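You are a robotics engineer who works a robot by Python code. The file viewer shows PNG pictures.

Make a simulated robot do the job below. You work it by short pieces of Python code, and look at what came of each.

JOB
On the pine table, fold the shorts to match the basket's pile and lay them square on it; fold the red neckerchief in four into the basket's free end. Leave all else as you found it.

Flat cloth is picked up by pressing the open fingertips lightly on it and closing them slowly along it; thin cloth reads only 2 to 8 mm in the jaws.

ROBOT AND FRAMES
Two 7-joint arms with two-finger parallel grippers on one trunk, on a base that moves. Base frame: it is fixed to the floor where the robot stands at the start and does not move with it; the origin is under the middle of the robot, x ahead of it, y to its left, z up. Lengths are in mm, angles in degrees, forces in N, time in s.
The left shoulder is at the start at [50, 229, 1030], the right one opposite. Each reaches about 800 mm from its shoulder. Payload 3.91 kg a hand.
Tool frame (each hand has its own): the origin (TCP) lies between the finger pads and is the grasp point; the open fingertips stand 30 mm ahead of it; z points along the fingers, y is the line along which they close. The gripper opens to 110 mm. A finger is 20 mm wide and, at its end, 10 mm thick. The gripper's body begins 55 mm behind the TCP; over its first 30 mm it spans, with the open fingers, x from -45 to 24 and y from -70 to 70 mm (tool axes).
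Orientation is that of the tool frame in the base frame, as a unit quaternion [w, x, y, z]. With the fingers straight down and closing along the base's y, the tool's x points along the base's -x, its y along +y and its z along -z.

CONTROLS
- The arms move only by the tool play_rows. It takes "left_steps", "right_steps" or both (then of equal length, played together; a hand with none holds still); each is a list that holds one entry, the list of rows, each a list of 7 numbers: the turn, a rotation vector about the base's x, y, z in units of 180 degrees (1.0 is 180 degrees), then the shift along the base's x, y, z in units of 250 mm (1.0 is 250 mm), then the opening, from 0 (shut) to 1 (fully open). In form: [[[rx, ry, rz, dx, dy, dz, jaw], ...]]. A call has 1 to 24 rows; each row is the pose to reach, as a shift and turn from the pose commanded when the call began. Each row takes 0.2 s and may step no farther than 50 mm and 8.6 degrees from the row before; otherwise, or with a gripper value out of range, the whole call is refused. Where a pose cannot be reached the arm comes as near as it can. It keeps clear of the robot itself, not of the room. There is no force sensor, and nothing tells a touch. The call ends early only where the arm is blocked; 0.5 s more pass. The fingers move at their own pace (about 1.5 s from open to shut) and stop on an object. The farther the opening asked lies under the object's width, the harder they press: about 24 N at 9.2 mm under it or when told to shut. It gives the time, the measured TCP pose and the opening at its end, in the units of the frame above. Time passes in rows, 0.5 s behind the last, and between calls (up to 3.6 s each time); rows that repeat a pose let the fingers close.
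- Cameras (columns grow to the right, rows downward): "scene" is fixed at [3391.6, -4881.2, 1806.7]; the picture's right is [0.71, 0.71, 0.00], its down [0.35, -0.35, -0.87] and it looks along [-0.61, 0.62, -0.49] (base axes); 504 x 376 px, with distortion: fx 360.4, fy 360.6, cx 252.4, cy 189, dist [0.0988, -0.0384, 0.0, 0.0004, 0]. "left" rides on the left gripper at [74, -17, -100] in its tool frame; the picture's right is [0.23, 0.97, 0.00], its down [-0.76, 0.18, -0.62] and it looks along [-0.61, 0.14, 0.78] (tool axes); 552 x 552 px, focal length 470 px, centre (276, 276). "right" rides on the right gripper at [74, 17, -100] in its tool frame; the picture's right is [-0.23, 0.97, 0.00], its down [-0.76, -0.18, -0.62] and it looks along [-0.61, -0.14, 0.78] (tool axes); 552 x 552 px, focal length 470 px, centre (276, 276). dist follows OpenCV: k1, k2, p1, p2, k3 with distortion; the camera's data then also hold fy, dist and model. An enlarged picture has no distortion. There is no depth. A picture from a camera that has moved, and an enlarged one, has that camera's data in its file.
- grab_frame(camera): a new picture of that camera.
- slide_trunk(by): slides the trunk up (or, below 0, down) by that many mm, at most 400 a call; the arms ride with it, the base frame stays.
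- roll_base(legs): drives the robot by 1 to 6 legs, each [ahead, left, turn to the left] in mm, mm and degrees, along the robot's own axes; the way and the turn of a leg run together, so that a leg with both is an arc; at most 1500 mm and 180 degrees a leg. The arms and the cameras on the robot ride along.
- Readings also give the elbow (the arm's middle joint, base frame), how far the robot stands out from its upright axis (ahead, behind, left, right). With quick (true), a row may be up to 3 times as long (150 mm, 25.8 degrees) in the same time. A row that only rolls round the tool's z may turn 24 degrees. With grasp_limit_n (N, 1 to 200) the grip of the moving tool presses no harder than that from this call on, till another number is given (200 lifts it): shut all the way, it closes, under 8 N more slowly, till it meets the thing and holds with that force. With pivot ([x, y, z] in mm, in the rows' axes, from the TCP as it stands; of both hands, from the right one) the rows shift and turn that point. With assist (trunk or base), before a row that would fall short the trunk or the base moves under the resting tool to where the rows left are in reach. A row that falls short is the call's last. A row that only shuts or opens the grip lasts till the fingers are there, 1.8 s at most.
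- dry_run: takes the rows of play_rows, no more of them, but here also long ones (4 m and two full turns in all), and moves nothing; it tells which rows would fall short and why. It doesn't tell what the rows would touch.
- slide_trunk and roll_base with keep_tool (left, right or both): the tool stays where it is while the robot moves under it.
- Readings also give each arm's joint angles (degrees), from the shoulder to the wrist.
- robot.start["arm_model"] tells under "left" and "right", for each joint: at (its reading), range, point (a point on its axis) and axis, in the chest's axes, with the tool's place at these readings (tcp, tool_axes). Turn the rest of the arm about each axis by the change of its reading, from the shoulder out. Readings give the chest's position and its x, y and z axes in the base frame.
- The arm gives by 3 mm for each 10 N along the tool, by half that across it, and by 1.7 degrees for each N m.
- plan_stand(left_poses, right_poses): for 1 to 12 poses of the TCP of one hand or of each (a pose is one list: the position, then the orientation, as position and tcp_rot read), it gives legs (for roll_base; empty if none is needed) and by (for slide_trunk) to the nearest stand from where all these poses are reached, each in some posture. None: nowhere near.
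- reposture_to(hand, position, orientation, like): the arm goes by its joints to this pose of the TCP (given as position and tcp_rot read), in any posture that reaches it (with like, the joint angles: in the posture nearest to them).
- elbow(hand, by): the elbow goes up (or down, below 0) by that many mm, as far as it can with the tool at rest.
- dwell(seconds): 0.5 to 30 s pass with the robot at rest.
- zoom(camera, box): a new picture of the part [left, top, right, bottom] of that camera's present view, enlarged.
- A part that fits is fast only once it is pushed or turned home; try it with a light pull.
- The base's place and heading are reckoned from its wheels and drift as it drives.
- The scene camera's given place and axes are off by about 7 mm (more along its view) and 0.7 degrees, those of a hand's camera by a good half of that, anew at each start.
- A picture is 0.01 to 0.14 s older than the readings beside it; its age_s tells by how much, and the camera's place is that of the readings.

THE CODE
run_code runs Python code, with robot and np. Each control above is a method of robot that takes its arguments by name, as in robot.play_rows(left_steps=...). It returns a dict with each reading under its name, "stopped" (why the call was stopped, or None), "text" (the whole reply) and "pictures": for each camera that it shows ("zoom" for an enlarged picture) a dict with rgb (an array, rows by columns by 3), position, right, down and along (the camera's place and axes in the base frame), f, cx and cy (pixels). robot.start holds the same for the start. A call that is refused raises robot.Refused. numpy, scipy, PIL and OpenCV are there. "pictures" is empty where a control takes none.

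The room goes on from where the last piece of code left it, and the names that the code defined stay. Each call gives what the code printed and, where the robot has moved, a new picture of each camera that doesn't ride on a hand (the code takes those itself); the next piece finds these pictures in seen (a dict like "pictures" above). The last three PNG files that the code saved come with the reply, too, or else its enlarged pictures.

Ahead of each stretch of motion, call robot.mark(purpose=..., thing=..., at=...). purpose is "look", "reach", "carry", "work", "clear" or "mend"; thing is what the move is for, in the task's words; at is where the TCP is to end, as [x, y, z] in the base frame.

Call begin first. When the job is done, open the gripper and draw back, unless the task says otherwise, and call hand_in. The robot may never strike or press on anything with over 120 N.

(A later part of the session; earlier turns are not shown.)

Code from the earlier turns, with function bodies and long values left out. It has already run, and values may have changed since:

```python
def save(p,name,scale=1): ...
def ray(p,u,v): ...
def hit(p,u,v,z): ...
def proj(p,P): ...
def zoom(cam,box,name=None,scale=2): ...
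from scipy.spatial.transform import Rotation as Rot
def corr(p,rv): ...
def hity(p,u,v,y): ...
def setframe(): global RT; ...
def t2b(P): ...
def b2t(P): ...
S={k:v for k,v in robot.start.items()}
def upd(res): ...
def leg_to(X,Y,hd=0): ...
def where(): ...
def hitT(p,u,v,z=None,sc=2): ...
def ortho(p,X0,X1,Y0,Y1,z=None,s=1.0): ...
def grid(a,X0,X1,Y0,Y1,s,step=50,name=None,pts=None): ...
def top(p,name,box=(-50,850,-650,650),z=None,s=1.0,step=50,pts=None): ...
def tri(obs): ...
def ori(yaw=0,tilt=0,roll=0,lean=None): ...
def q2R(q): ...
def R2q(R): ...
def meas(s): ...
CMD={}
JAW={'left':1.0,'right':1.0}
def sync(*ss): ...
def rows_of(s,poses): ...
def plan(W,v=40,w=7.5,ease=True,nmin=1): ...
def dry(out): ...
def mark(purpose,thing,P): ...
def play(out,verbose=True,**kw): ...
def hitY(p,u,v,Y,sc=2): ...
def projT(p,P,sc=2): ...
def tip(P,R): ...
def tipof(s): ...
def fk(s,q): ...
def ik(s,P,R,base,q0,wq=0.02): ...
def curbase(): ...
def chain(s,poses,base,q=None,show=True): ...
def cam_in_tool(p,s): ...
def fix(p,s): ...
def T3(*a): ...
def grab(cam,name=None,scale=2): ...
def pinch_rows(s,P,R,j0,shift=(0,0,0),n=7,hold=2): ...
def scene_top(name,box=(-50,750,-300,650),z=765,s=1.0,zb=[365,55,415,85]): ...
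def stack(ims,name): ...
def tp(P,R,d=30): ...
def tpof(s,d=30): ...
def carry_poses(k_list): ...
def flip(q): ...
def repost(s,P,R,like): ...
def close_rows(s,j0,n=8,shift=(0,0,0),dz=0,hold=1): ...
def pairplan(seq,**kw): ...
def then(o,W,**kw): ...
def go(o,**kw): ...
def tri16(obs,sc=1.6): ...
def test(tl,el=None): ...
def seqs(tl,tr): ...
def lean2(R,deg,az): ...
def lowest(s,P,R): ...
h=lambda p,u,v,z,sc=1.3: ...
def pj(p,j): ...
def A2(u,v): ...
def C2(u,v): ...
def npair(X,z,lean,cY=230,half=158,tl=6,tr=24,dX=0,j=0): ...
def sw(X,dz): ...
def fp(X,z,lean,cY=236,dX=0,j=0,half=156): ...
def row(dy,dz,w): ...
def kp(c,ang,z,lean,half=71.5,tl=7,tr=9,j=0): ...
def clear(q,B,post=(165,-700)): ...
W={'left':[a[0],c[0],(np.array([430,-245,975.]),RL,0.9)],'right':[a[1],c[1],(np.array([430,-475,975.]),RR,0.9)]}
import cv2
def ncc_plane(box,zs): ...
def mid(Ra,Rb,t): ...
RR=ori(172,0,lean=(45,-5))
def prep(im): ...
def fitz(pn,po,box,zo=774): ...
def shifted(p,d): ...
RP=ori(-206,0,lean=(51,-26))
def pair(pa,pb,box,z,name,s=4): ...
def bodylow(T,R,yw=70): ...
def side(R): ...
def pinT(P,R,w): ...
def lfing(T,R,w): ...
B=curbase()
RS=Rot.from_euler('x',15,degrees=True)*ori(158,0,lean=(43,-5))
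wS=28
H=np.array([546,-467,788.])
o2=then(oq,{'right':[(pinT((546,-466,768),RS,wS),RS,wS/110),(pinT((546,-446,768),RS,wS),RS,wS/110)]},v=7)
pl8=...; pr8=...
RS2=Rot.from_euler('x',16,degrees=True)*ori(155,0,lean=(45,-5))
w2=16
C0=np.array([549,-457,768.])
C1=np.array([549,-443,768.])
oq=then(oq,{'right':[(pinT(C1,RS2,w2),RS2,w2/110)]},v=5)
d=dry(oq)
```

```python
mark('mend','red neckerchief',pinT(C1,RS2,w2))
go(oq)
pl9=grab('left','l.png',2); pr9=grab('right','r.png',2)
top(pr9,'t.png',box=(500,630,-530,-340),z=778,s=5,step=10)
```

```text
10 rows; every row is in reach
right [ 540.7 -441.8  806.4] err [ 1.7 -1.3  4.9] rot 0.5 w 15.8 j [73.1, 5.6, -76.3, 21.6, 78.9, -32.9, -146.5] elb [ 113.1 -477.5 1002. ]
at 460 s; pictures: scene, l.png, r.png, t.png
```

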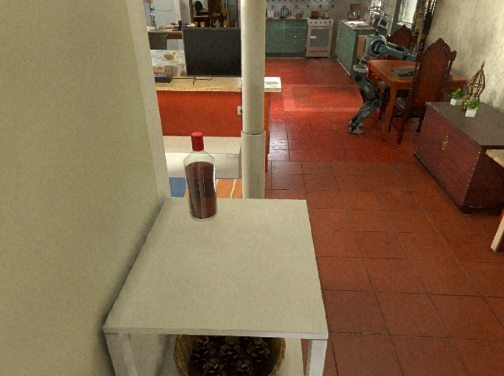

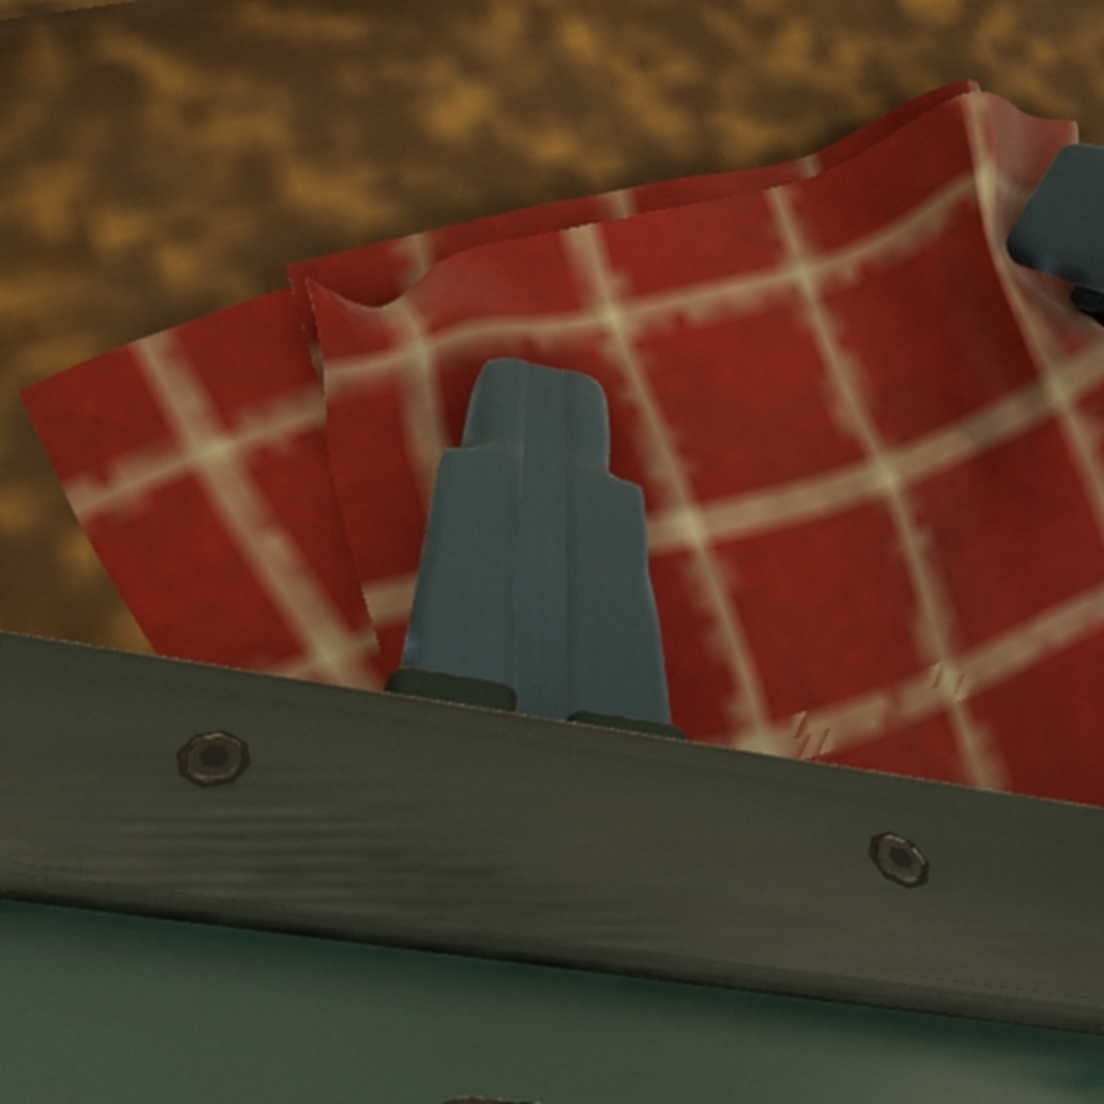

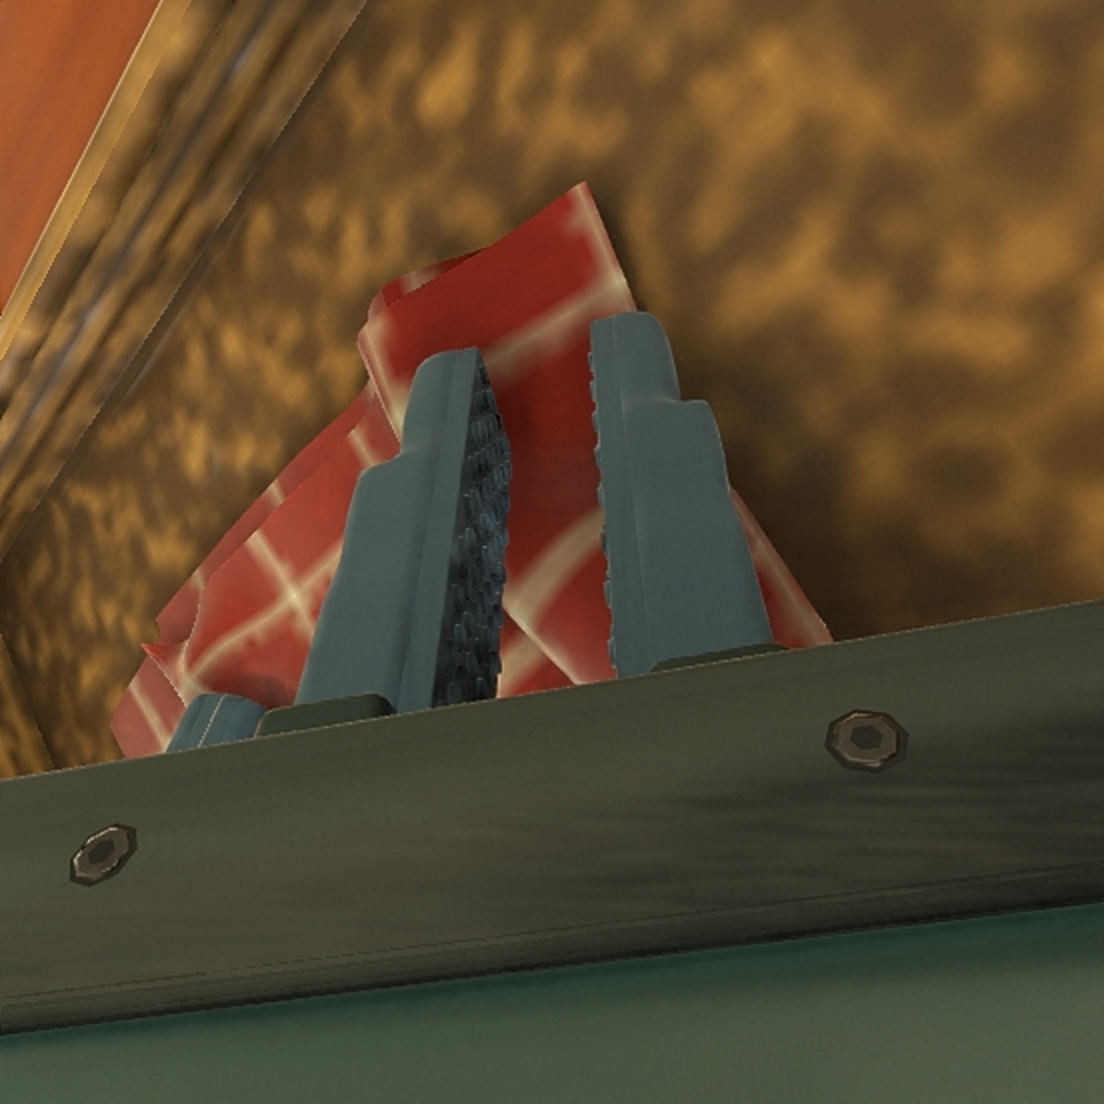

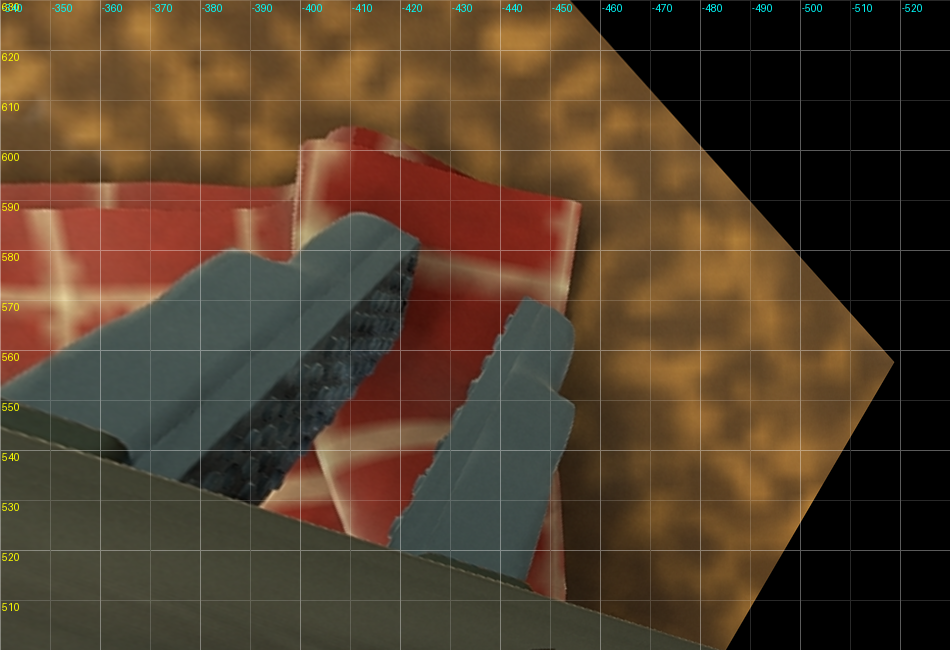

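```python
def pinT2(P,R,w):
    M=R.as_matrix(); return np.array(P,float)-M@np.array([-10,side(R)*(w/2+10),30])
T,R=meas('right'); Cn=T+R.as_matrix()@np.array([-10,side(R)*(w2/2+10),30]); print('outer corner now',Cn)
Tc,Rc=CMD['right']; Cc=Tc+Rc.as_matrix()@np.array([-10,side(Rc)*(w2/2+10),30]); print('commanded',Cc)
def boxpts(T,R,yw=70):
    g=np.array([(x,y,z) for x in np.linspace(-45,24,8) for y in np.linspace(-yw,yw,15) for z in np.linspace(-55,-115,7)])
    return g@R.as_matrix().T+T
from scipy.spatial import cKDTree
for nm,R in (('RR',RR),('az+3',ori(180,0,lean=(46,0))),('az+8',ori(185,0,lean=(47,5)))):
    w=20; T=pinT2((Cc[0],Cc[1],768.7),R,w)
    q,e,er,el=ik('right',T,R,B,np.array(S['right_joint angles']))
    print(nm,np.round(T),np.round(q),round(e,1),[round(cKDTree(boxpts(T,R,y)).query(boxpts(*CMD['left'],y))[0].min()) for y in (70,60,50)],[np.round(a) for a in lfing(T,R,w)])
    d=dry({'right':[(T,R,w/110)]})
```

```text
outer corner now [ 549.9 -446.9  771.6]
commanded [ 548.  -445.4  766.5]
RR [ 536. -425.  798.] [  75.    5.  -91.   29.   59.  -35. -142.] 0.0 [1, 3, 19] [array([ 552., -416.,  770.]), array([ 553., -406.,  770.])]
1 rows; every row is in reach
az+3 [ 533. -425.  797.] [  74.    8.  -90.   34.   61.  -33. -150.] 0.0 [3, 6, 25] [array([ 548., -415.,  769.]), array([ 548., -405.,  769.])]
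1 rows; every row is in reach
az+8 [ 531. -427.  796.] [  74.   11.  -88.   36.   66.  -31. -159.] 0.0 [4, 12, 30] [array([ 545., -416.,  769.]), array([ 545., -406.,  769.])]
1 rows; every row is in reach
at 460 s; pictures: scene
```

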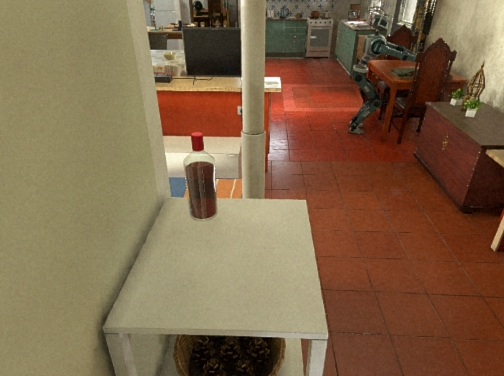

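```python
from scipy.optimize import brentq
Cp=np.array([548.5,-445.8,768.7])
def F(t): return mid(RR,RS2,t) if t>=0 else Rot.from_rotvec((RS2*RR.inv()).as_rotvec()*t)*RR
def hgt(t,w):
    R=F(t); T=pinT2(Cp,R,w); return lfing(T,R,w)[0][2]-Cp[2]
sched=[(16,12.5),(16,12.5),(16,12.5),(20,11.5),(24,9.5),(28,7),(33,4.5),(39,3),(46,2.6),(54,2.6),(62,2.6),(70,2.6),(78,2.7),(86,2.8),(94,2.9),(100,3)]
rows=[]
for k,(w,h) in enumerate(sched):
    t=1.0 if k<3 else brentq(lambda t:hgt(t,w)-h,-0.5,1.0)
    R=F(t); P=Cp+(np.array([0,0,-1.2]) if k==0 else 0)
    rows.append((pinT2(P,R,w),R,w/110))
RV=W['left'][-1][1]
ol=plan({'left':[(CMD['left'][0]+[-2,2,16],RP,0),(np.array([505,-285,875.]),mid(RP,RV,0.3),0.3),(np.array([430,-245,975.]),RV,0.9)]},v=[14,30,35],w=8.2)
print(len(ol['left']),len(rows))
while len(rows)<len(ol['left']): rows.append(rows[-1])
while len(ol['left'])<len(rows): ol['left'].append(ol['left'][-1])
oq={'left':ol['left'],'right':rows}
pr_=CMD['right'][1]
for a,b in zip(oq['left'],oq['right']):
    print(np.round(a[0]),np.round(lowest('left',a[0],a[1])[0]),'|',np.round(b[0]),round(np.degrees((b[1]*pr_.inv()).magnitude()),1),np.round(lfing(b[0],b[1],b[2]*110)[1]),'gap',round(cKDTree(boxpts(*a[:2])).query(boxpts(*b[:2]))[0].min())); pr_=b[1]
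d=dry(oq)
```

```text
17 16
[ 533. -317.  805.] [ 500. -223.  805.] | [ 539. -441.  802.] 0.0 [ 560. -417.  785.] gap 7
[ 531. -315.  818.] [ 493. -222.  817.] | [ 539. -441.  804.] 0.0 [ 560. -417.  786.] gap 6
[ 526. -309.  833.] [ 478. -222.  829.] | [ 539. -441.  804.] 0.0 [ 560. -417.  786.] gap 11
[ 520. -301.  848.] [ 461. -220.  842.] | [ 540. -435.  804.] 7.5 [ 560. -411.  784.] gap 7
[ 512. -292.  862.] [ 445. -219.  855.] | [ 539. -430.  803.] 7.2 [ 559. -405.  781.] gap 11
[ 505. -285.  874.] [ 429. -221.  868.] | [ 539. -425.  801.] 6.3 [ 558. -399.  778.] gap 27
[ 499. -280.  886.] [ 415. -226.  880.] | [ 538. -421.  800.] 5.1 [ 557. -394.  774.] gap 39
[ 492. -275.  897.] [ 403. -231.  893.] | [ 538. -416.  799.] 2.8 [ 556. -387.  772.] gap 51
[ 485. -270.  908.] [ 391. -237.  907.] | [ 539. -413.  799.] 0.9 [ 557. -380.  772.] gap 64
[ 478. -266.  919.] [ 381. -244.  921.] | [ 539. -408.  798.] 0.4 [ 558. -372.  772.] gap 76
[ 471. -262.  929.] [ 372. -251.  936.] | [ 539. -404.  798.] 0.3 [ 559. -364.  772.] gap 88
[ 464. -258.  939.] [ 365. -258.  950.] | [ 540. -400.  798.] 0.2 [ 559. -357.  772.] gap 100
[ 457. -254.  948.] [ 359. -265.  965.] | [ 540. -396.  798.] 0.1 [ 560. -349.  772.] gap 112
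[ 449. -251.  957.] [ 354. -272.  979.] | [ 541. -392.  799.] 0.1 [ 561. -341.  772.] gap 123
[ 441. -248.  965.] [ 351. -279.  993.] | [ 541. -388.  799.] 0.1 [ 562. -333.  772.] gap 133
[ 434. -246.  972.] [ 353. -216. 1006.] | [ 542. -385.  799.] 0.0 [ 563. -327.  772.] gap 142
[ 430. -245.  975.] [ 349. -219. 1011.] | [ 542. -385.  799.] 0.0 [ 563. -327.  772.] gap 146
17 rows; every row is in reach
at 460 s; pictures: scene
```

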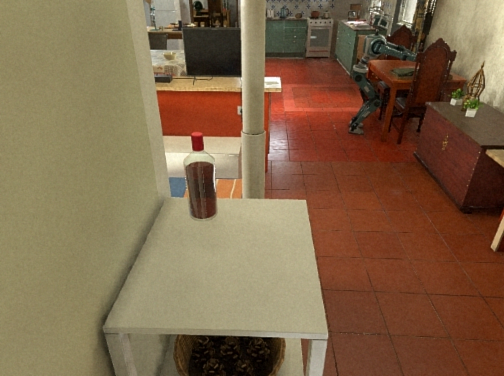

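```python
ol=plan({'left':[(CMD['left'][0]+[-2,6,15],RP,0),(np.array([505,-268,865.]),mid(RP,RV,0.25),0.3),(np.array([430,-245,975.]),RV,0.9)]},v=[14,32,38],w=8.3)
rr=[rows[0]]+[rows[1]]*4+rows[3:16]
n=len(ol['left']); print(n,len(rr))
oq={'left':ol['left'][:15],'right':rr[:15]}
rest={'left':ol['left'][15:],'right':rr[15:]}
print([round(cKDTree(boxpts(*a[:2])).query(boxpts(*b[:2]))[0].min()) for a,b in zip(oq['left'],oq['right'])], [round(b[2]*110) for b in rr])
while len(ol['left'])<len(rr): ol['left'].append(ol['left'][-1])
oq={'left':ol['left'],'right':rr}
mark('mend','red neckerchief',rr[-1][0])
go(oq)
pl10=grab('left','l.png',2); pr10=grab('right','r.png',2)
top(pl10,'t.png',box=(380,660,-520,-200),z=778,s=3,step=20)
```

```text
17 18
[8, 10, 23, 36, 43, 35, 45, 56, 66, 79, 92, 104, 115, 125, 135] [16, 16, 16, 16, 16, 20, 24, 28, 33, 39, 46, 54, 62, 70, 78, 86, 94, 100]
18 rows; every row is in reach
left [ 429.8 -244.8  975.2] err [-0.2  0.2  0.2] rot 0.3 w 99.5 j [93.4, 6.8, -81.2, 54.3, 76.5, -90.2, -33.7] elb [ 207.9   -0.5 1111. ]
right [ 542.7 -386.   801.2] err [ 1.1 -0.7  2.6] rot 0.5 w 100.0 j [75.5, -4.8, -94.0, 17.9, 63.3, -34.2, -143.6] elb [ 121.9 -420.8 1011. ]
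at 464 s; pictures: scene, l.png, r.png, t.png
```

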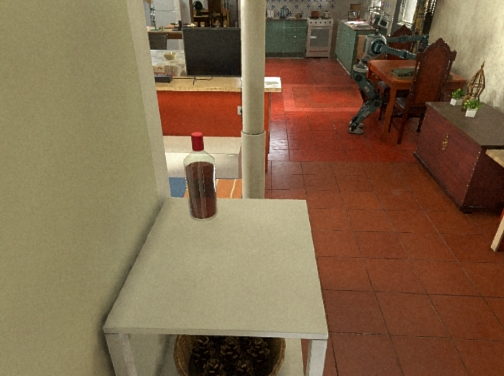

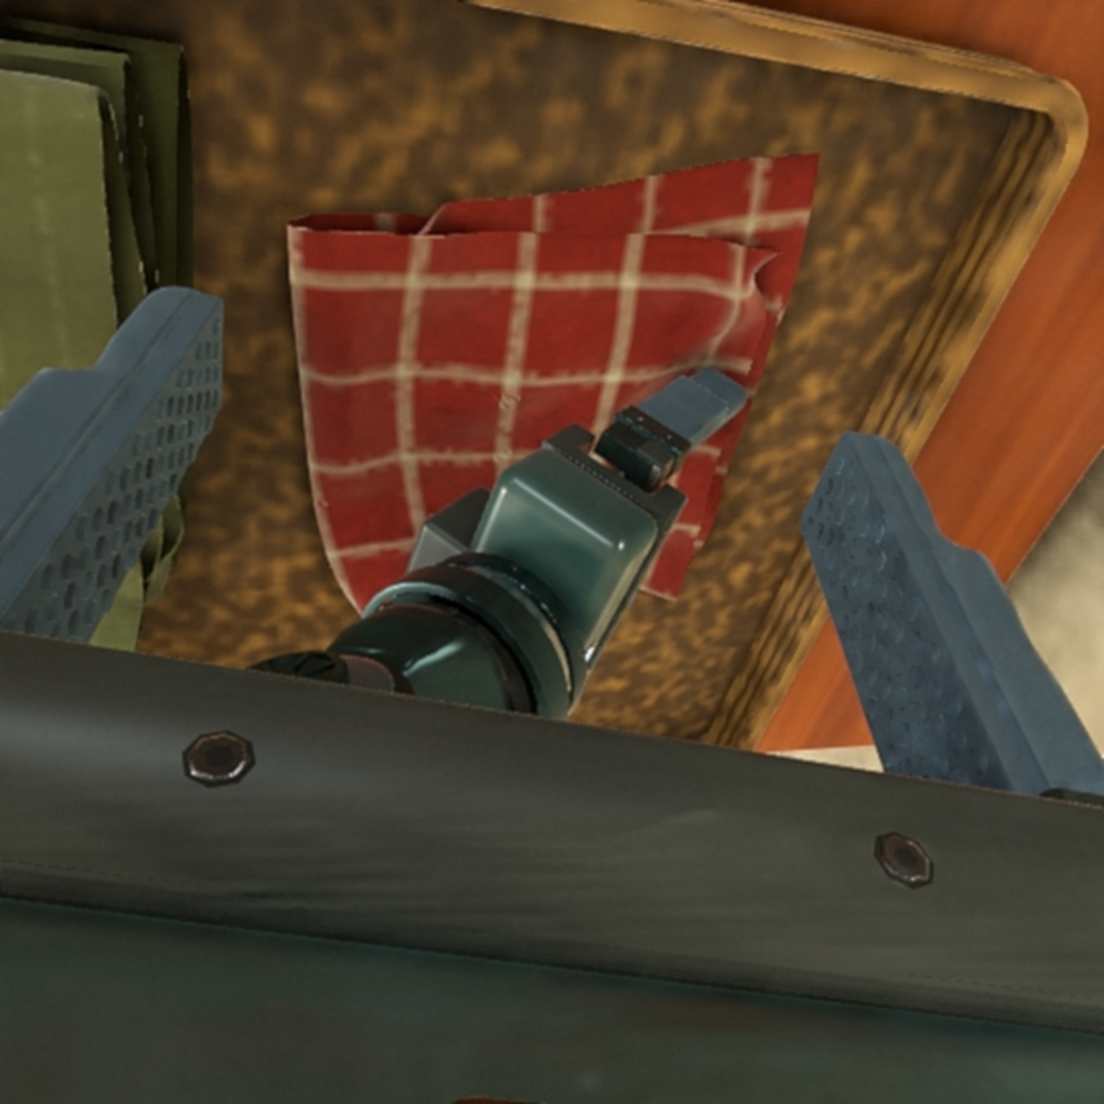

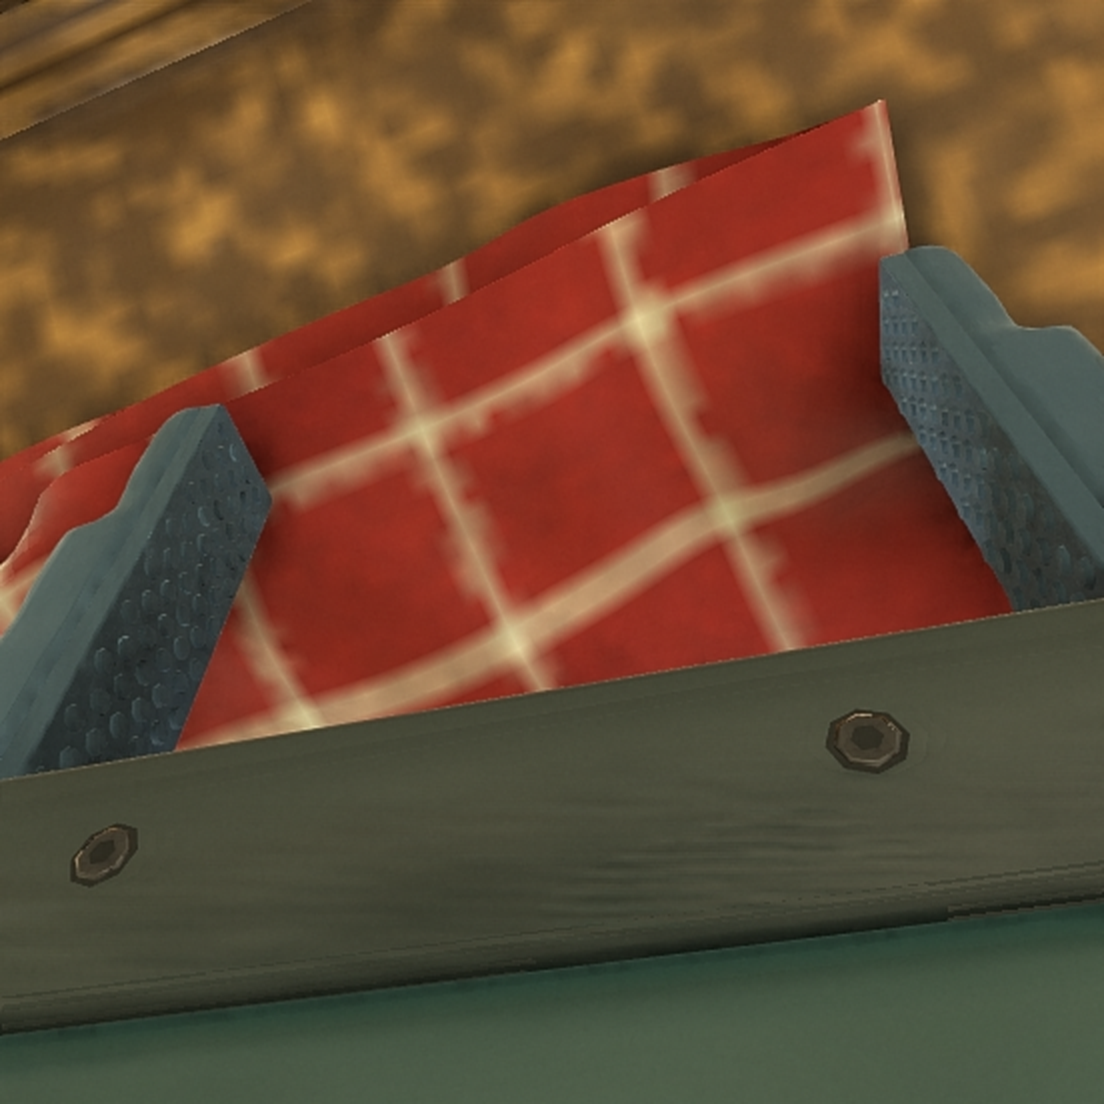

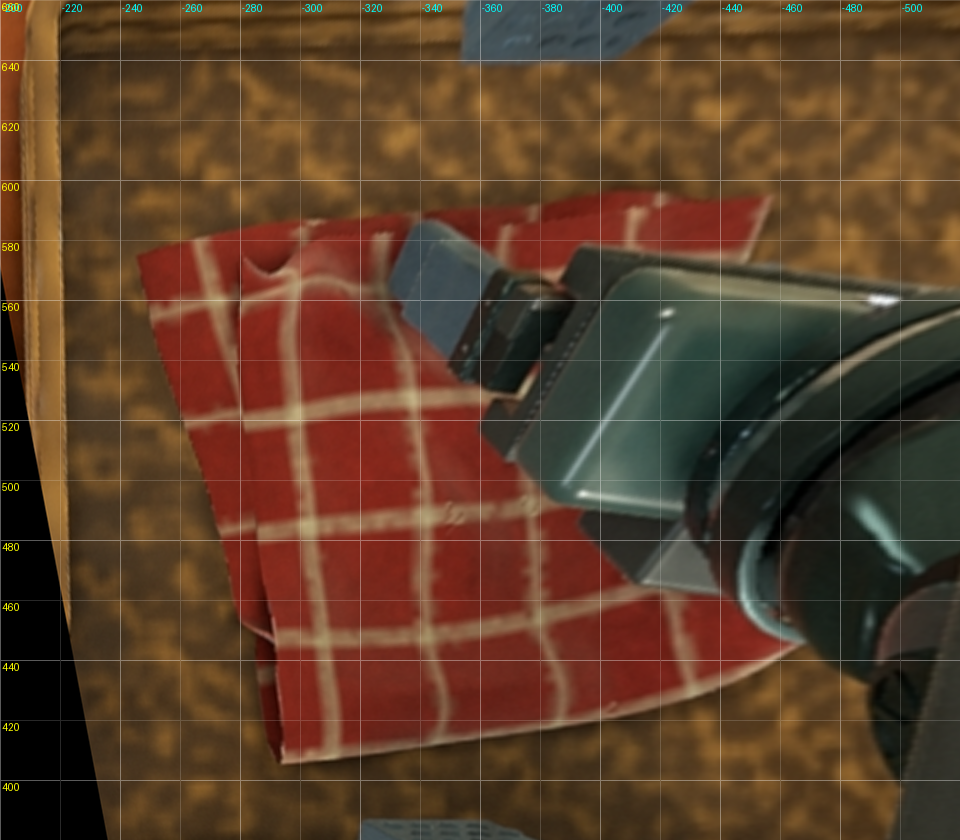

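```python
RVr=W['right'][-1][1]; Rn=CMD['right'][1]
oq=plan({'right':[(CMD['right'][0]+[-3,0,24],Rn,JAW['right']),(np.array([495,-425,890.]),mid(Rn,RVr,0.35),0.9),(np.array([430,-475,975.]),RVr,0.9)]},v=[14,34,38],w=8.3)
print([round(cKDTree(boxpts(*CMD['left'])).query(boxpts(*b[:2]))[0].min()) for b in oq['right']])
mark('clear','red neckerchief',(430,-475,975))
go(oq)
pl11=grab('left','l.png',2); pr11=grab('right','r.png',2)
top(pr11,'t.png',box=(360,680,-540,-200),z=780,s=3,step=20)
```

```text
[139, 126, 108, 90, 81, 71, 61, 61, 71, 85, 101, 118, 135, 142]
14 rows; every row is in reach
right [ 429.9 -475.7  975.4] err [-0.1 -0.7  0.4] rot 0.2 w 100.0 j [92.5, 21.7, -78.8, 52.6, 78.9, -86.1, -69.5] elb [  94.6 -561.4 1103.2]
at 467 s; pictures: scene, l.png, r.png, t.png
```

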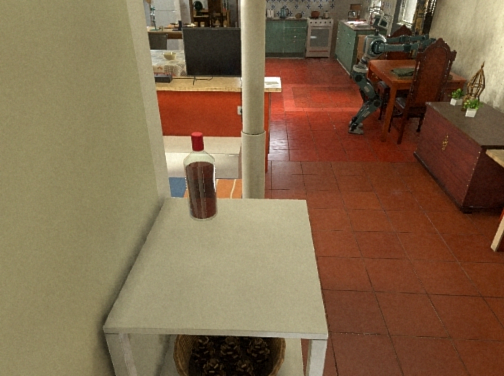

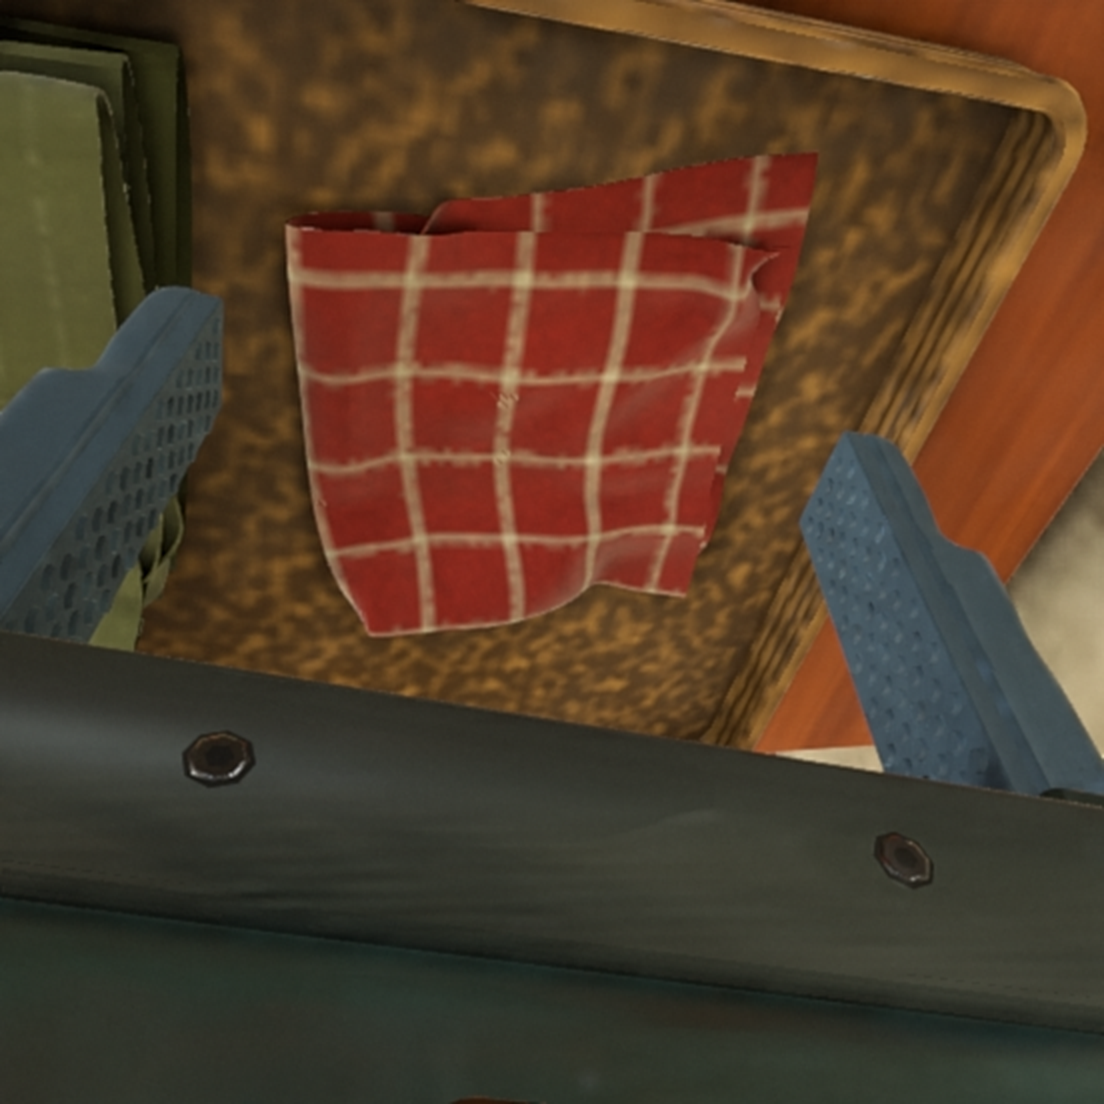

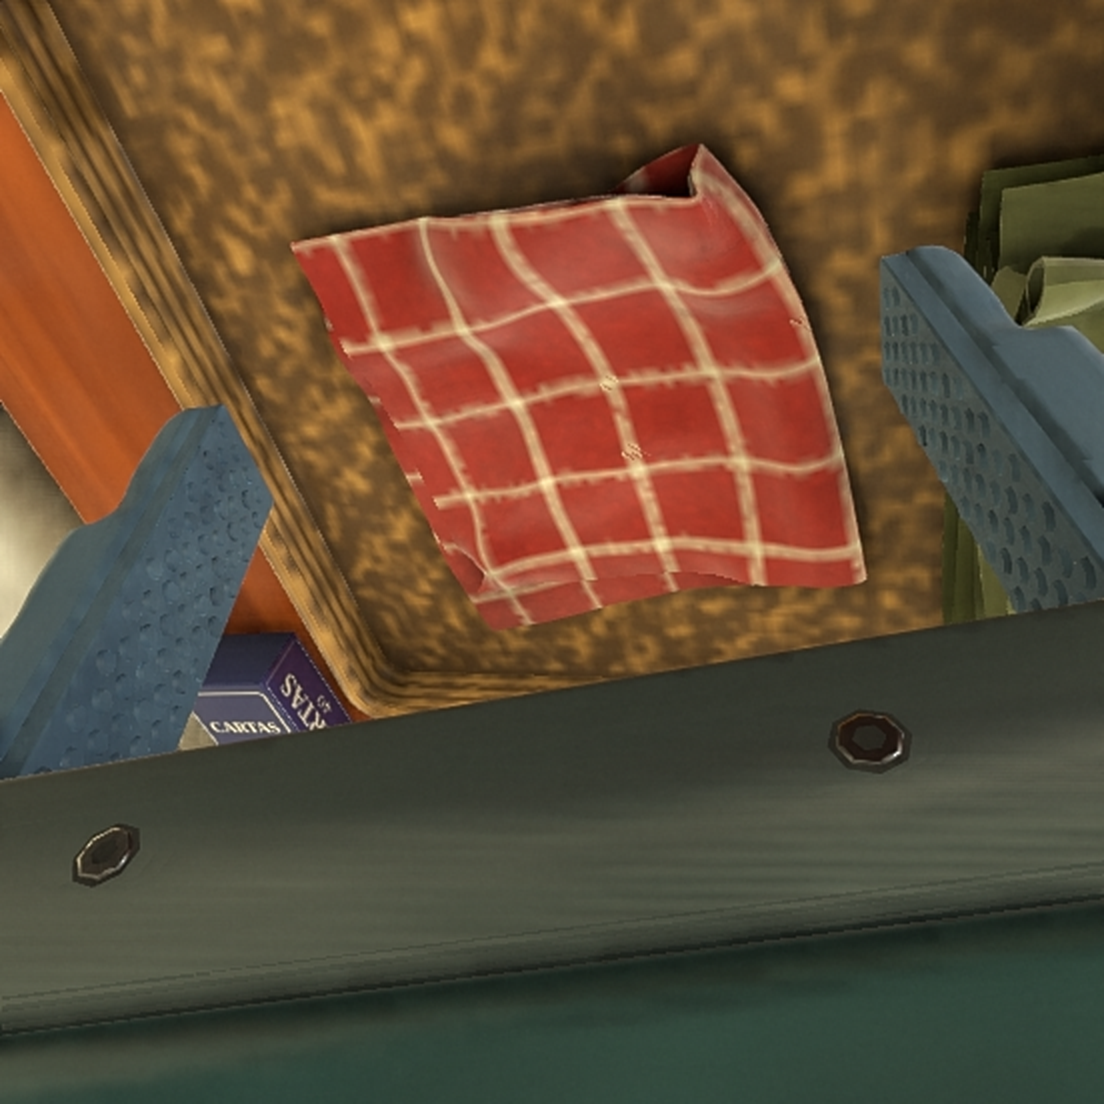

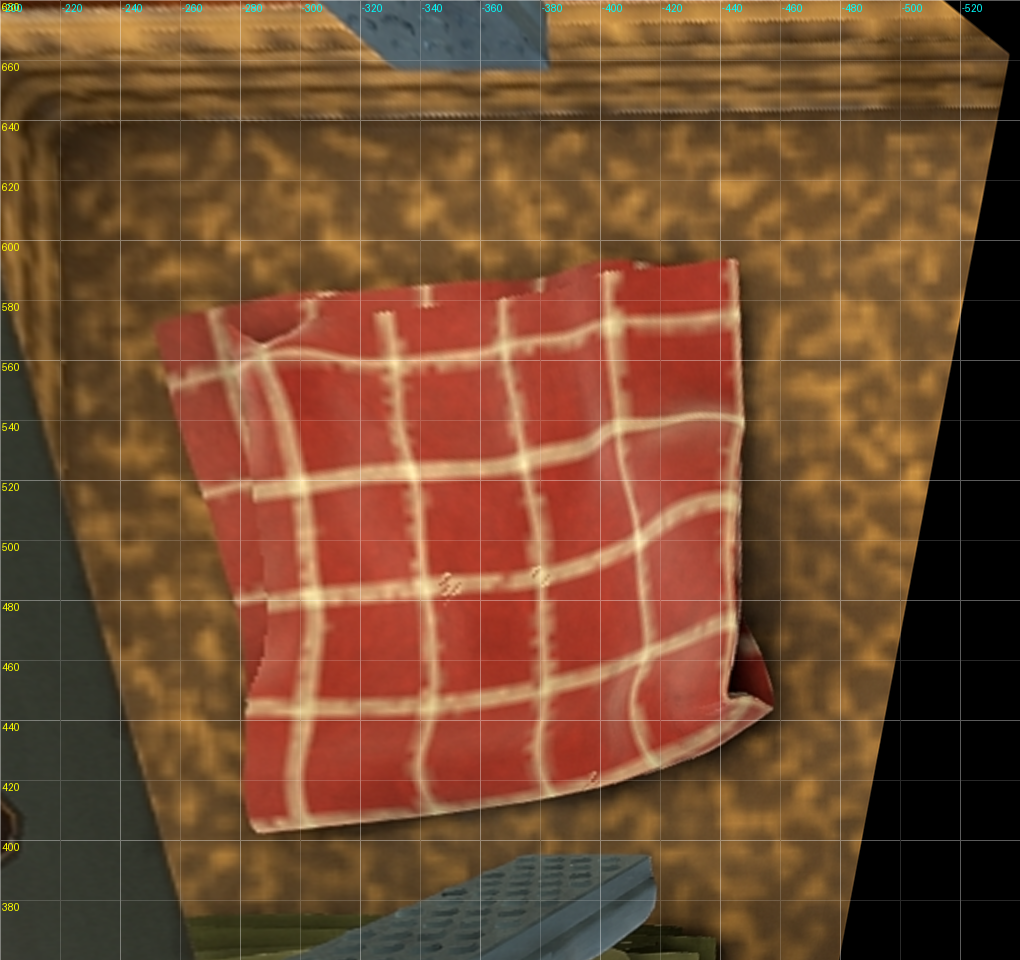

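```python
pts={'D':((818,154),(488,630)),'B':((778,253),(468,594)),'farR':((686,595),(292,244)),'nearL':((286,224),(866,579)),'nearR':((370,636),(702,145)),
'e1':((590,586),(424,219)),'e2':((518,620),(497,213)),'e3':((430,631),(617,199)),
'x1':((669,531),(385,344)),'x2':((593,537),(462,331)),'x3':((510,541),(556,302)),'x4':((419,541),(666,286)),'x5':((595,461),(516,404)),'x6':((511,380),(633,466)),'x7':((735,294),(492,578)),'x8':((412,279),(755,549))}
Q={}
for k,(a,b) in pts.items():
    Q[k]=tri([(pl11,*a),(pr11,*b)]); print(k,Q[k])
Pq=np.array([Q[k][0][:2] for k in ('D','farR','nearL','nearR','e1','e2','e3')]+[[416,-381],[592,-400],[582,-305]],np.float32)
print(cv2.minAreaRect(Pq), cv2.contourArea(cv2.convexHull(Pq))/358**2)
z=zoom('scene',[380,52,440,90],'z1.png',2)
```

```text
D (array([ 577. , -246.6,  775.2]), [0.2, 0.2])
B (array([ 573. , -279.1,  783.9]), [1.4, 1.4])
farR (array([ 592.6, -446.3,  783.9]), [2.2, 2.2])
nearL (array([ 403.6, -290.4,  785.3]), [1.5, 1.5])
nearR (array([ 444.1, -461.5,  794.8]), [3.5, 3.5])
e1 (array([ 544.1, -446.2,  778. ]), [3.7, 3.7])
e2 (array([ 508.3, -451.1,  795.5]), [2.3, 2.3])
e3 (array([ 468.4, -452.1,  800.9]), [2.6, 2.6])
x1 (array([ 569.6, -405.8,  785.7]), [1.9, 1.9])
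x2 (array([ 535.4, -409.2,  787.6]), [1.1, 1.1])
x3 (array([ 499.9, -415.1,  784.7]), [1.7, 1.7])
x4 (array([ 461.7, -416.6,  784.5]), [1.7, 1.7])
x5 (array([ 527.4, -374.1,  781.1]), [2.0, 2.0])
x6 (array([ 487.1, -342. ,  778.3]), [0.9, 0.9])
x7 (array([ 557. , -293.2,  789.4]), [0.6, 0.6])
x8 (array([ 444.1, -304.1,  783.6]), [1.2, 1.2])
((499.174072265625, -355.2561340332031), (176.91236877441406, 200.2341766357422), 5.85638427734375) 0.247676951806968
at 467 s; pictures: z1.png
```

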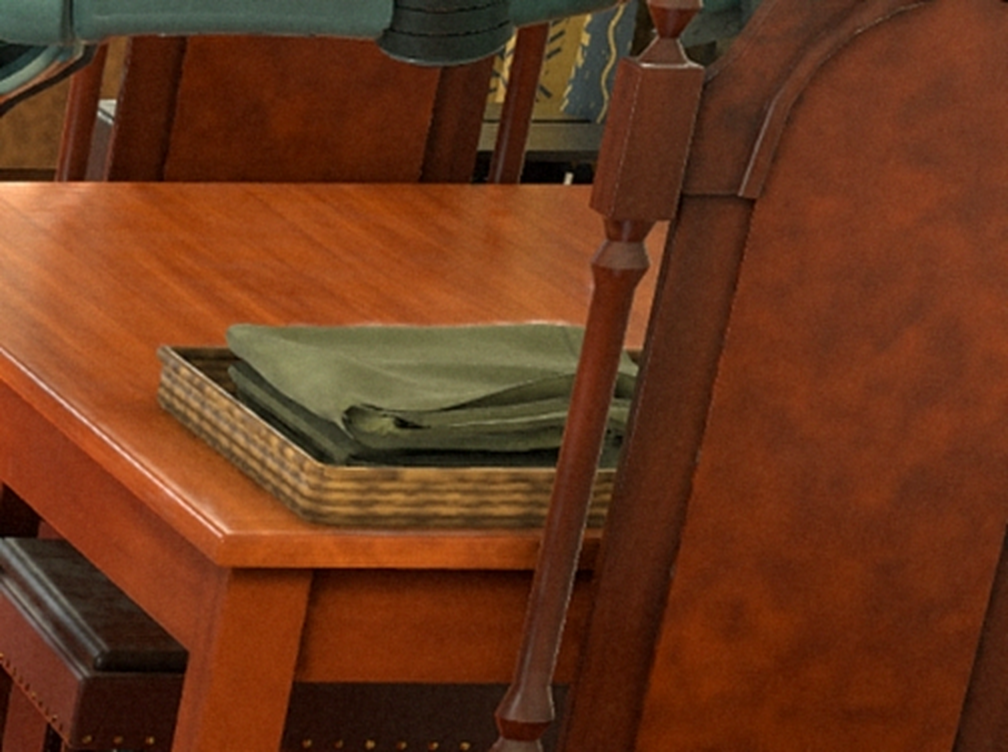

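```python
for b in ((692,195),(696,170),(702,145),(690,185)):
    print(b,tri([(pl11,370,636),(pr11,*b)]))
print(tri([(pl11,329,553),(pr11,779,265)]),tri([(pl11,310,466),(pr11,816,362)]))
z1=zoom('right',[270,50,420,200],'z1.png',2)
z2=zoom('left',[140,220,360,340],'z2.png',2)
```

```text
(692, 195) (array([ 444.5, -451.7,  804.4]), [1.2, 1.2])
(696, 170) (array([ 444.4, -456.7,  799.6]), [2.2, 2.2])
(702, 145) (array([ 444.1, -461.5,  794.8]), [3.5, 3.5])
(690, 185) (array([ 445. , -453.8,  802.4]), [1.1, 1.1])
(array([ 425.7, -421.1,  788. ]), [2.1, 2.1]) (array([ 416.8, -383.5,  781.7]), [1.5, 1.5])
at 467 s; pictures: z1.png, z2.png
```

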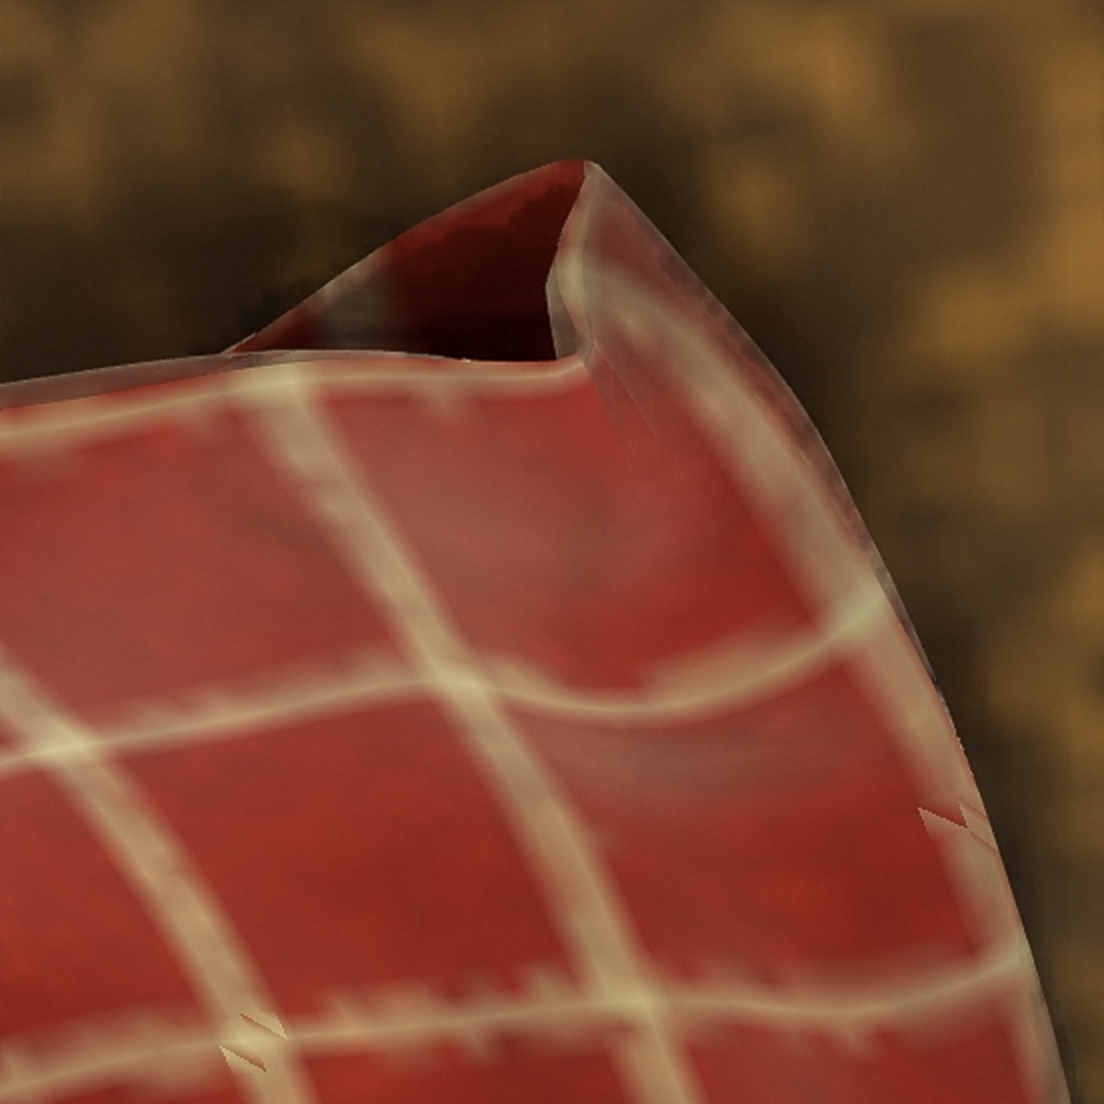

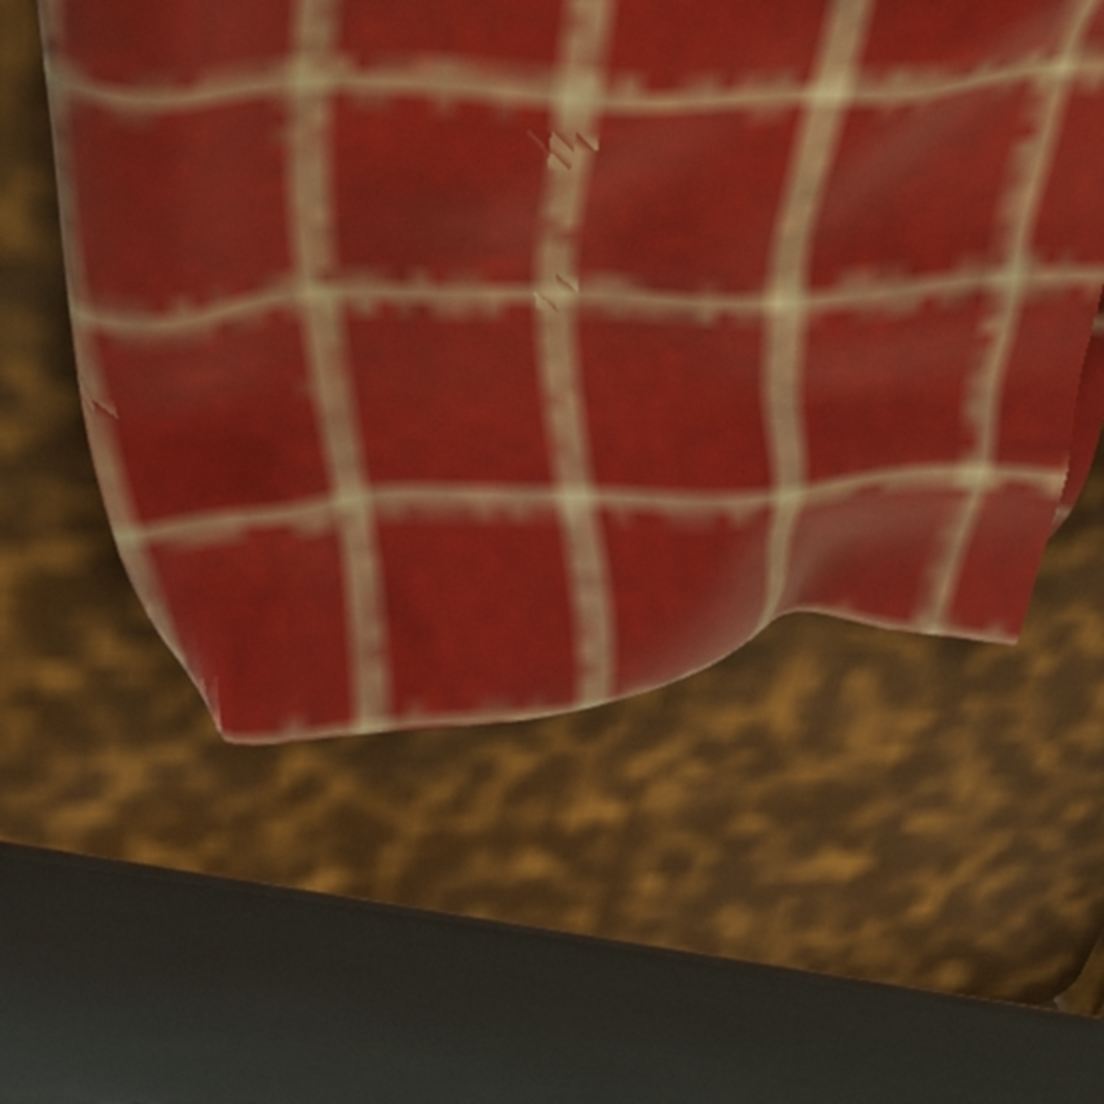

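```python
RLf=ori(-90,8,lean=(5,0)); RRf=ori(90,8,lean=(5,0))
Wf={'left':[(np.array([290,-225,1050.]),RLf,1.0)],'right':[(np.array([290,-470,1050.]),RRf,1.0)]}
for s in Wf:
    q,e,er,el=ik(s,Wf[s][0][0],Wf[s][0][1],curbase(),np.array(S[s+'_joint angles'])); print(s,np.round(q),round(e,1),np.round(el))
oq=plan(Wf,v=32); d=dry(oq)
```

```text
left [  98.   20.  -73.   88.   94. -101.  -11.] 0.0 [ 206.   75. 1134.]
right [  97.   40.  -73.   83.   97. -104.  -55.] 0.0 [  33. -636. 1123.]
7 rows; every row is in reach
at 467 s; pictures: scene
```

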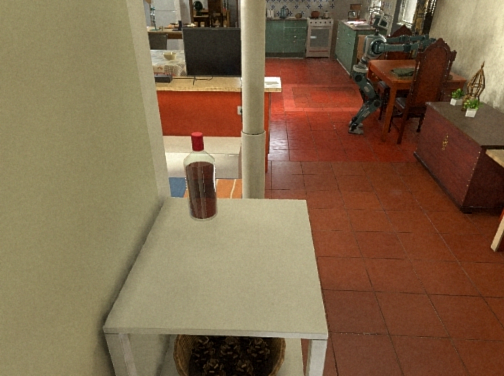

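```python
Wf={'left':[(np.array([305,-190,1050.]),RLf,1.0)],'right':[(np.array([305,-425,1050.]),RRf,1.0)]}
for s in Wf:
    q,e,er,el=ik(s,Wf[s][0][0],Wf[s][0][1],curbase(),np.array(S[s+'_joint angles'])); print(s,np.round(q),round(e,1),np.round(el))
oq=plan(Wf,v=32)
mark('clear','red neckerchief',(305,-190,1050))
go(oq)
pl12=grab('left','l.png',2); pr12=grab('right','r.png',2)
top(pl12,'t.png',box=(40,700,-640,-160),z=815,s=1.7,step=50)
```

```text
left [  98.   25.  -73.   89.   94. -101.  -15.] 0.0 [ 202.  104. 1130.]
right [  97.   34.  -73.   81.   96. -103.  -51.] 0.0 [  58. -610. 1126.]
6 rows; every row is in reach
left [ 305.6 -188.9 1050.5] err [0.6 1.1 0.5] rot 0.2 w 110.0 j [97.3, 25.9, -72.6, 89.3, 94.0, -101.6, -15.8] elb [ 200.5  103.8 1130.1]
right [ 304.5 -424.9 1049.8] err [-0.5  0.1 -0.2] rot 0.4 w 110.0 j [96.1, 32.5, -71.5, 80.3, 94.5, -103.7, -50.2] elb [  60.8 -609.2 1123. ]
at 469 s; pictures: scene, l.png, r.png, t.png
```

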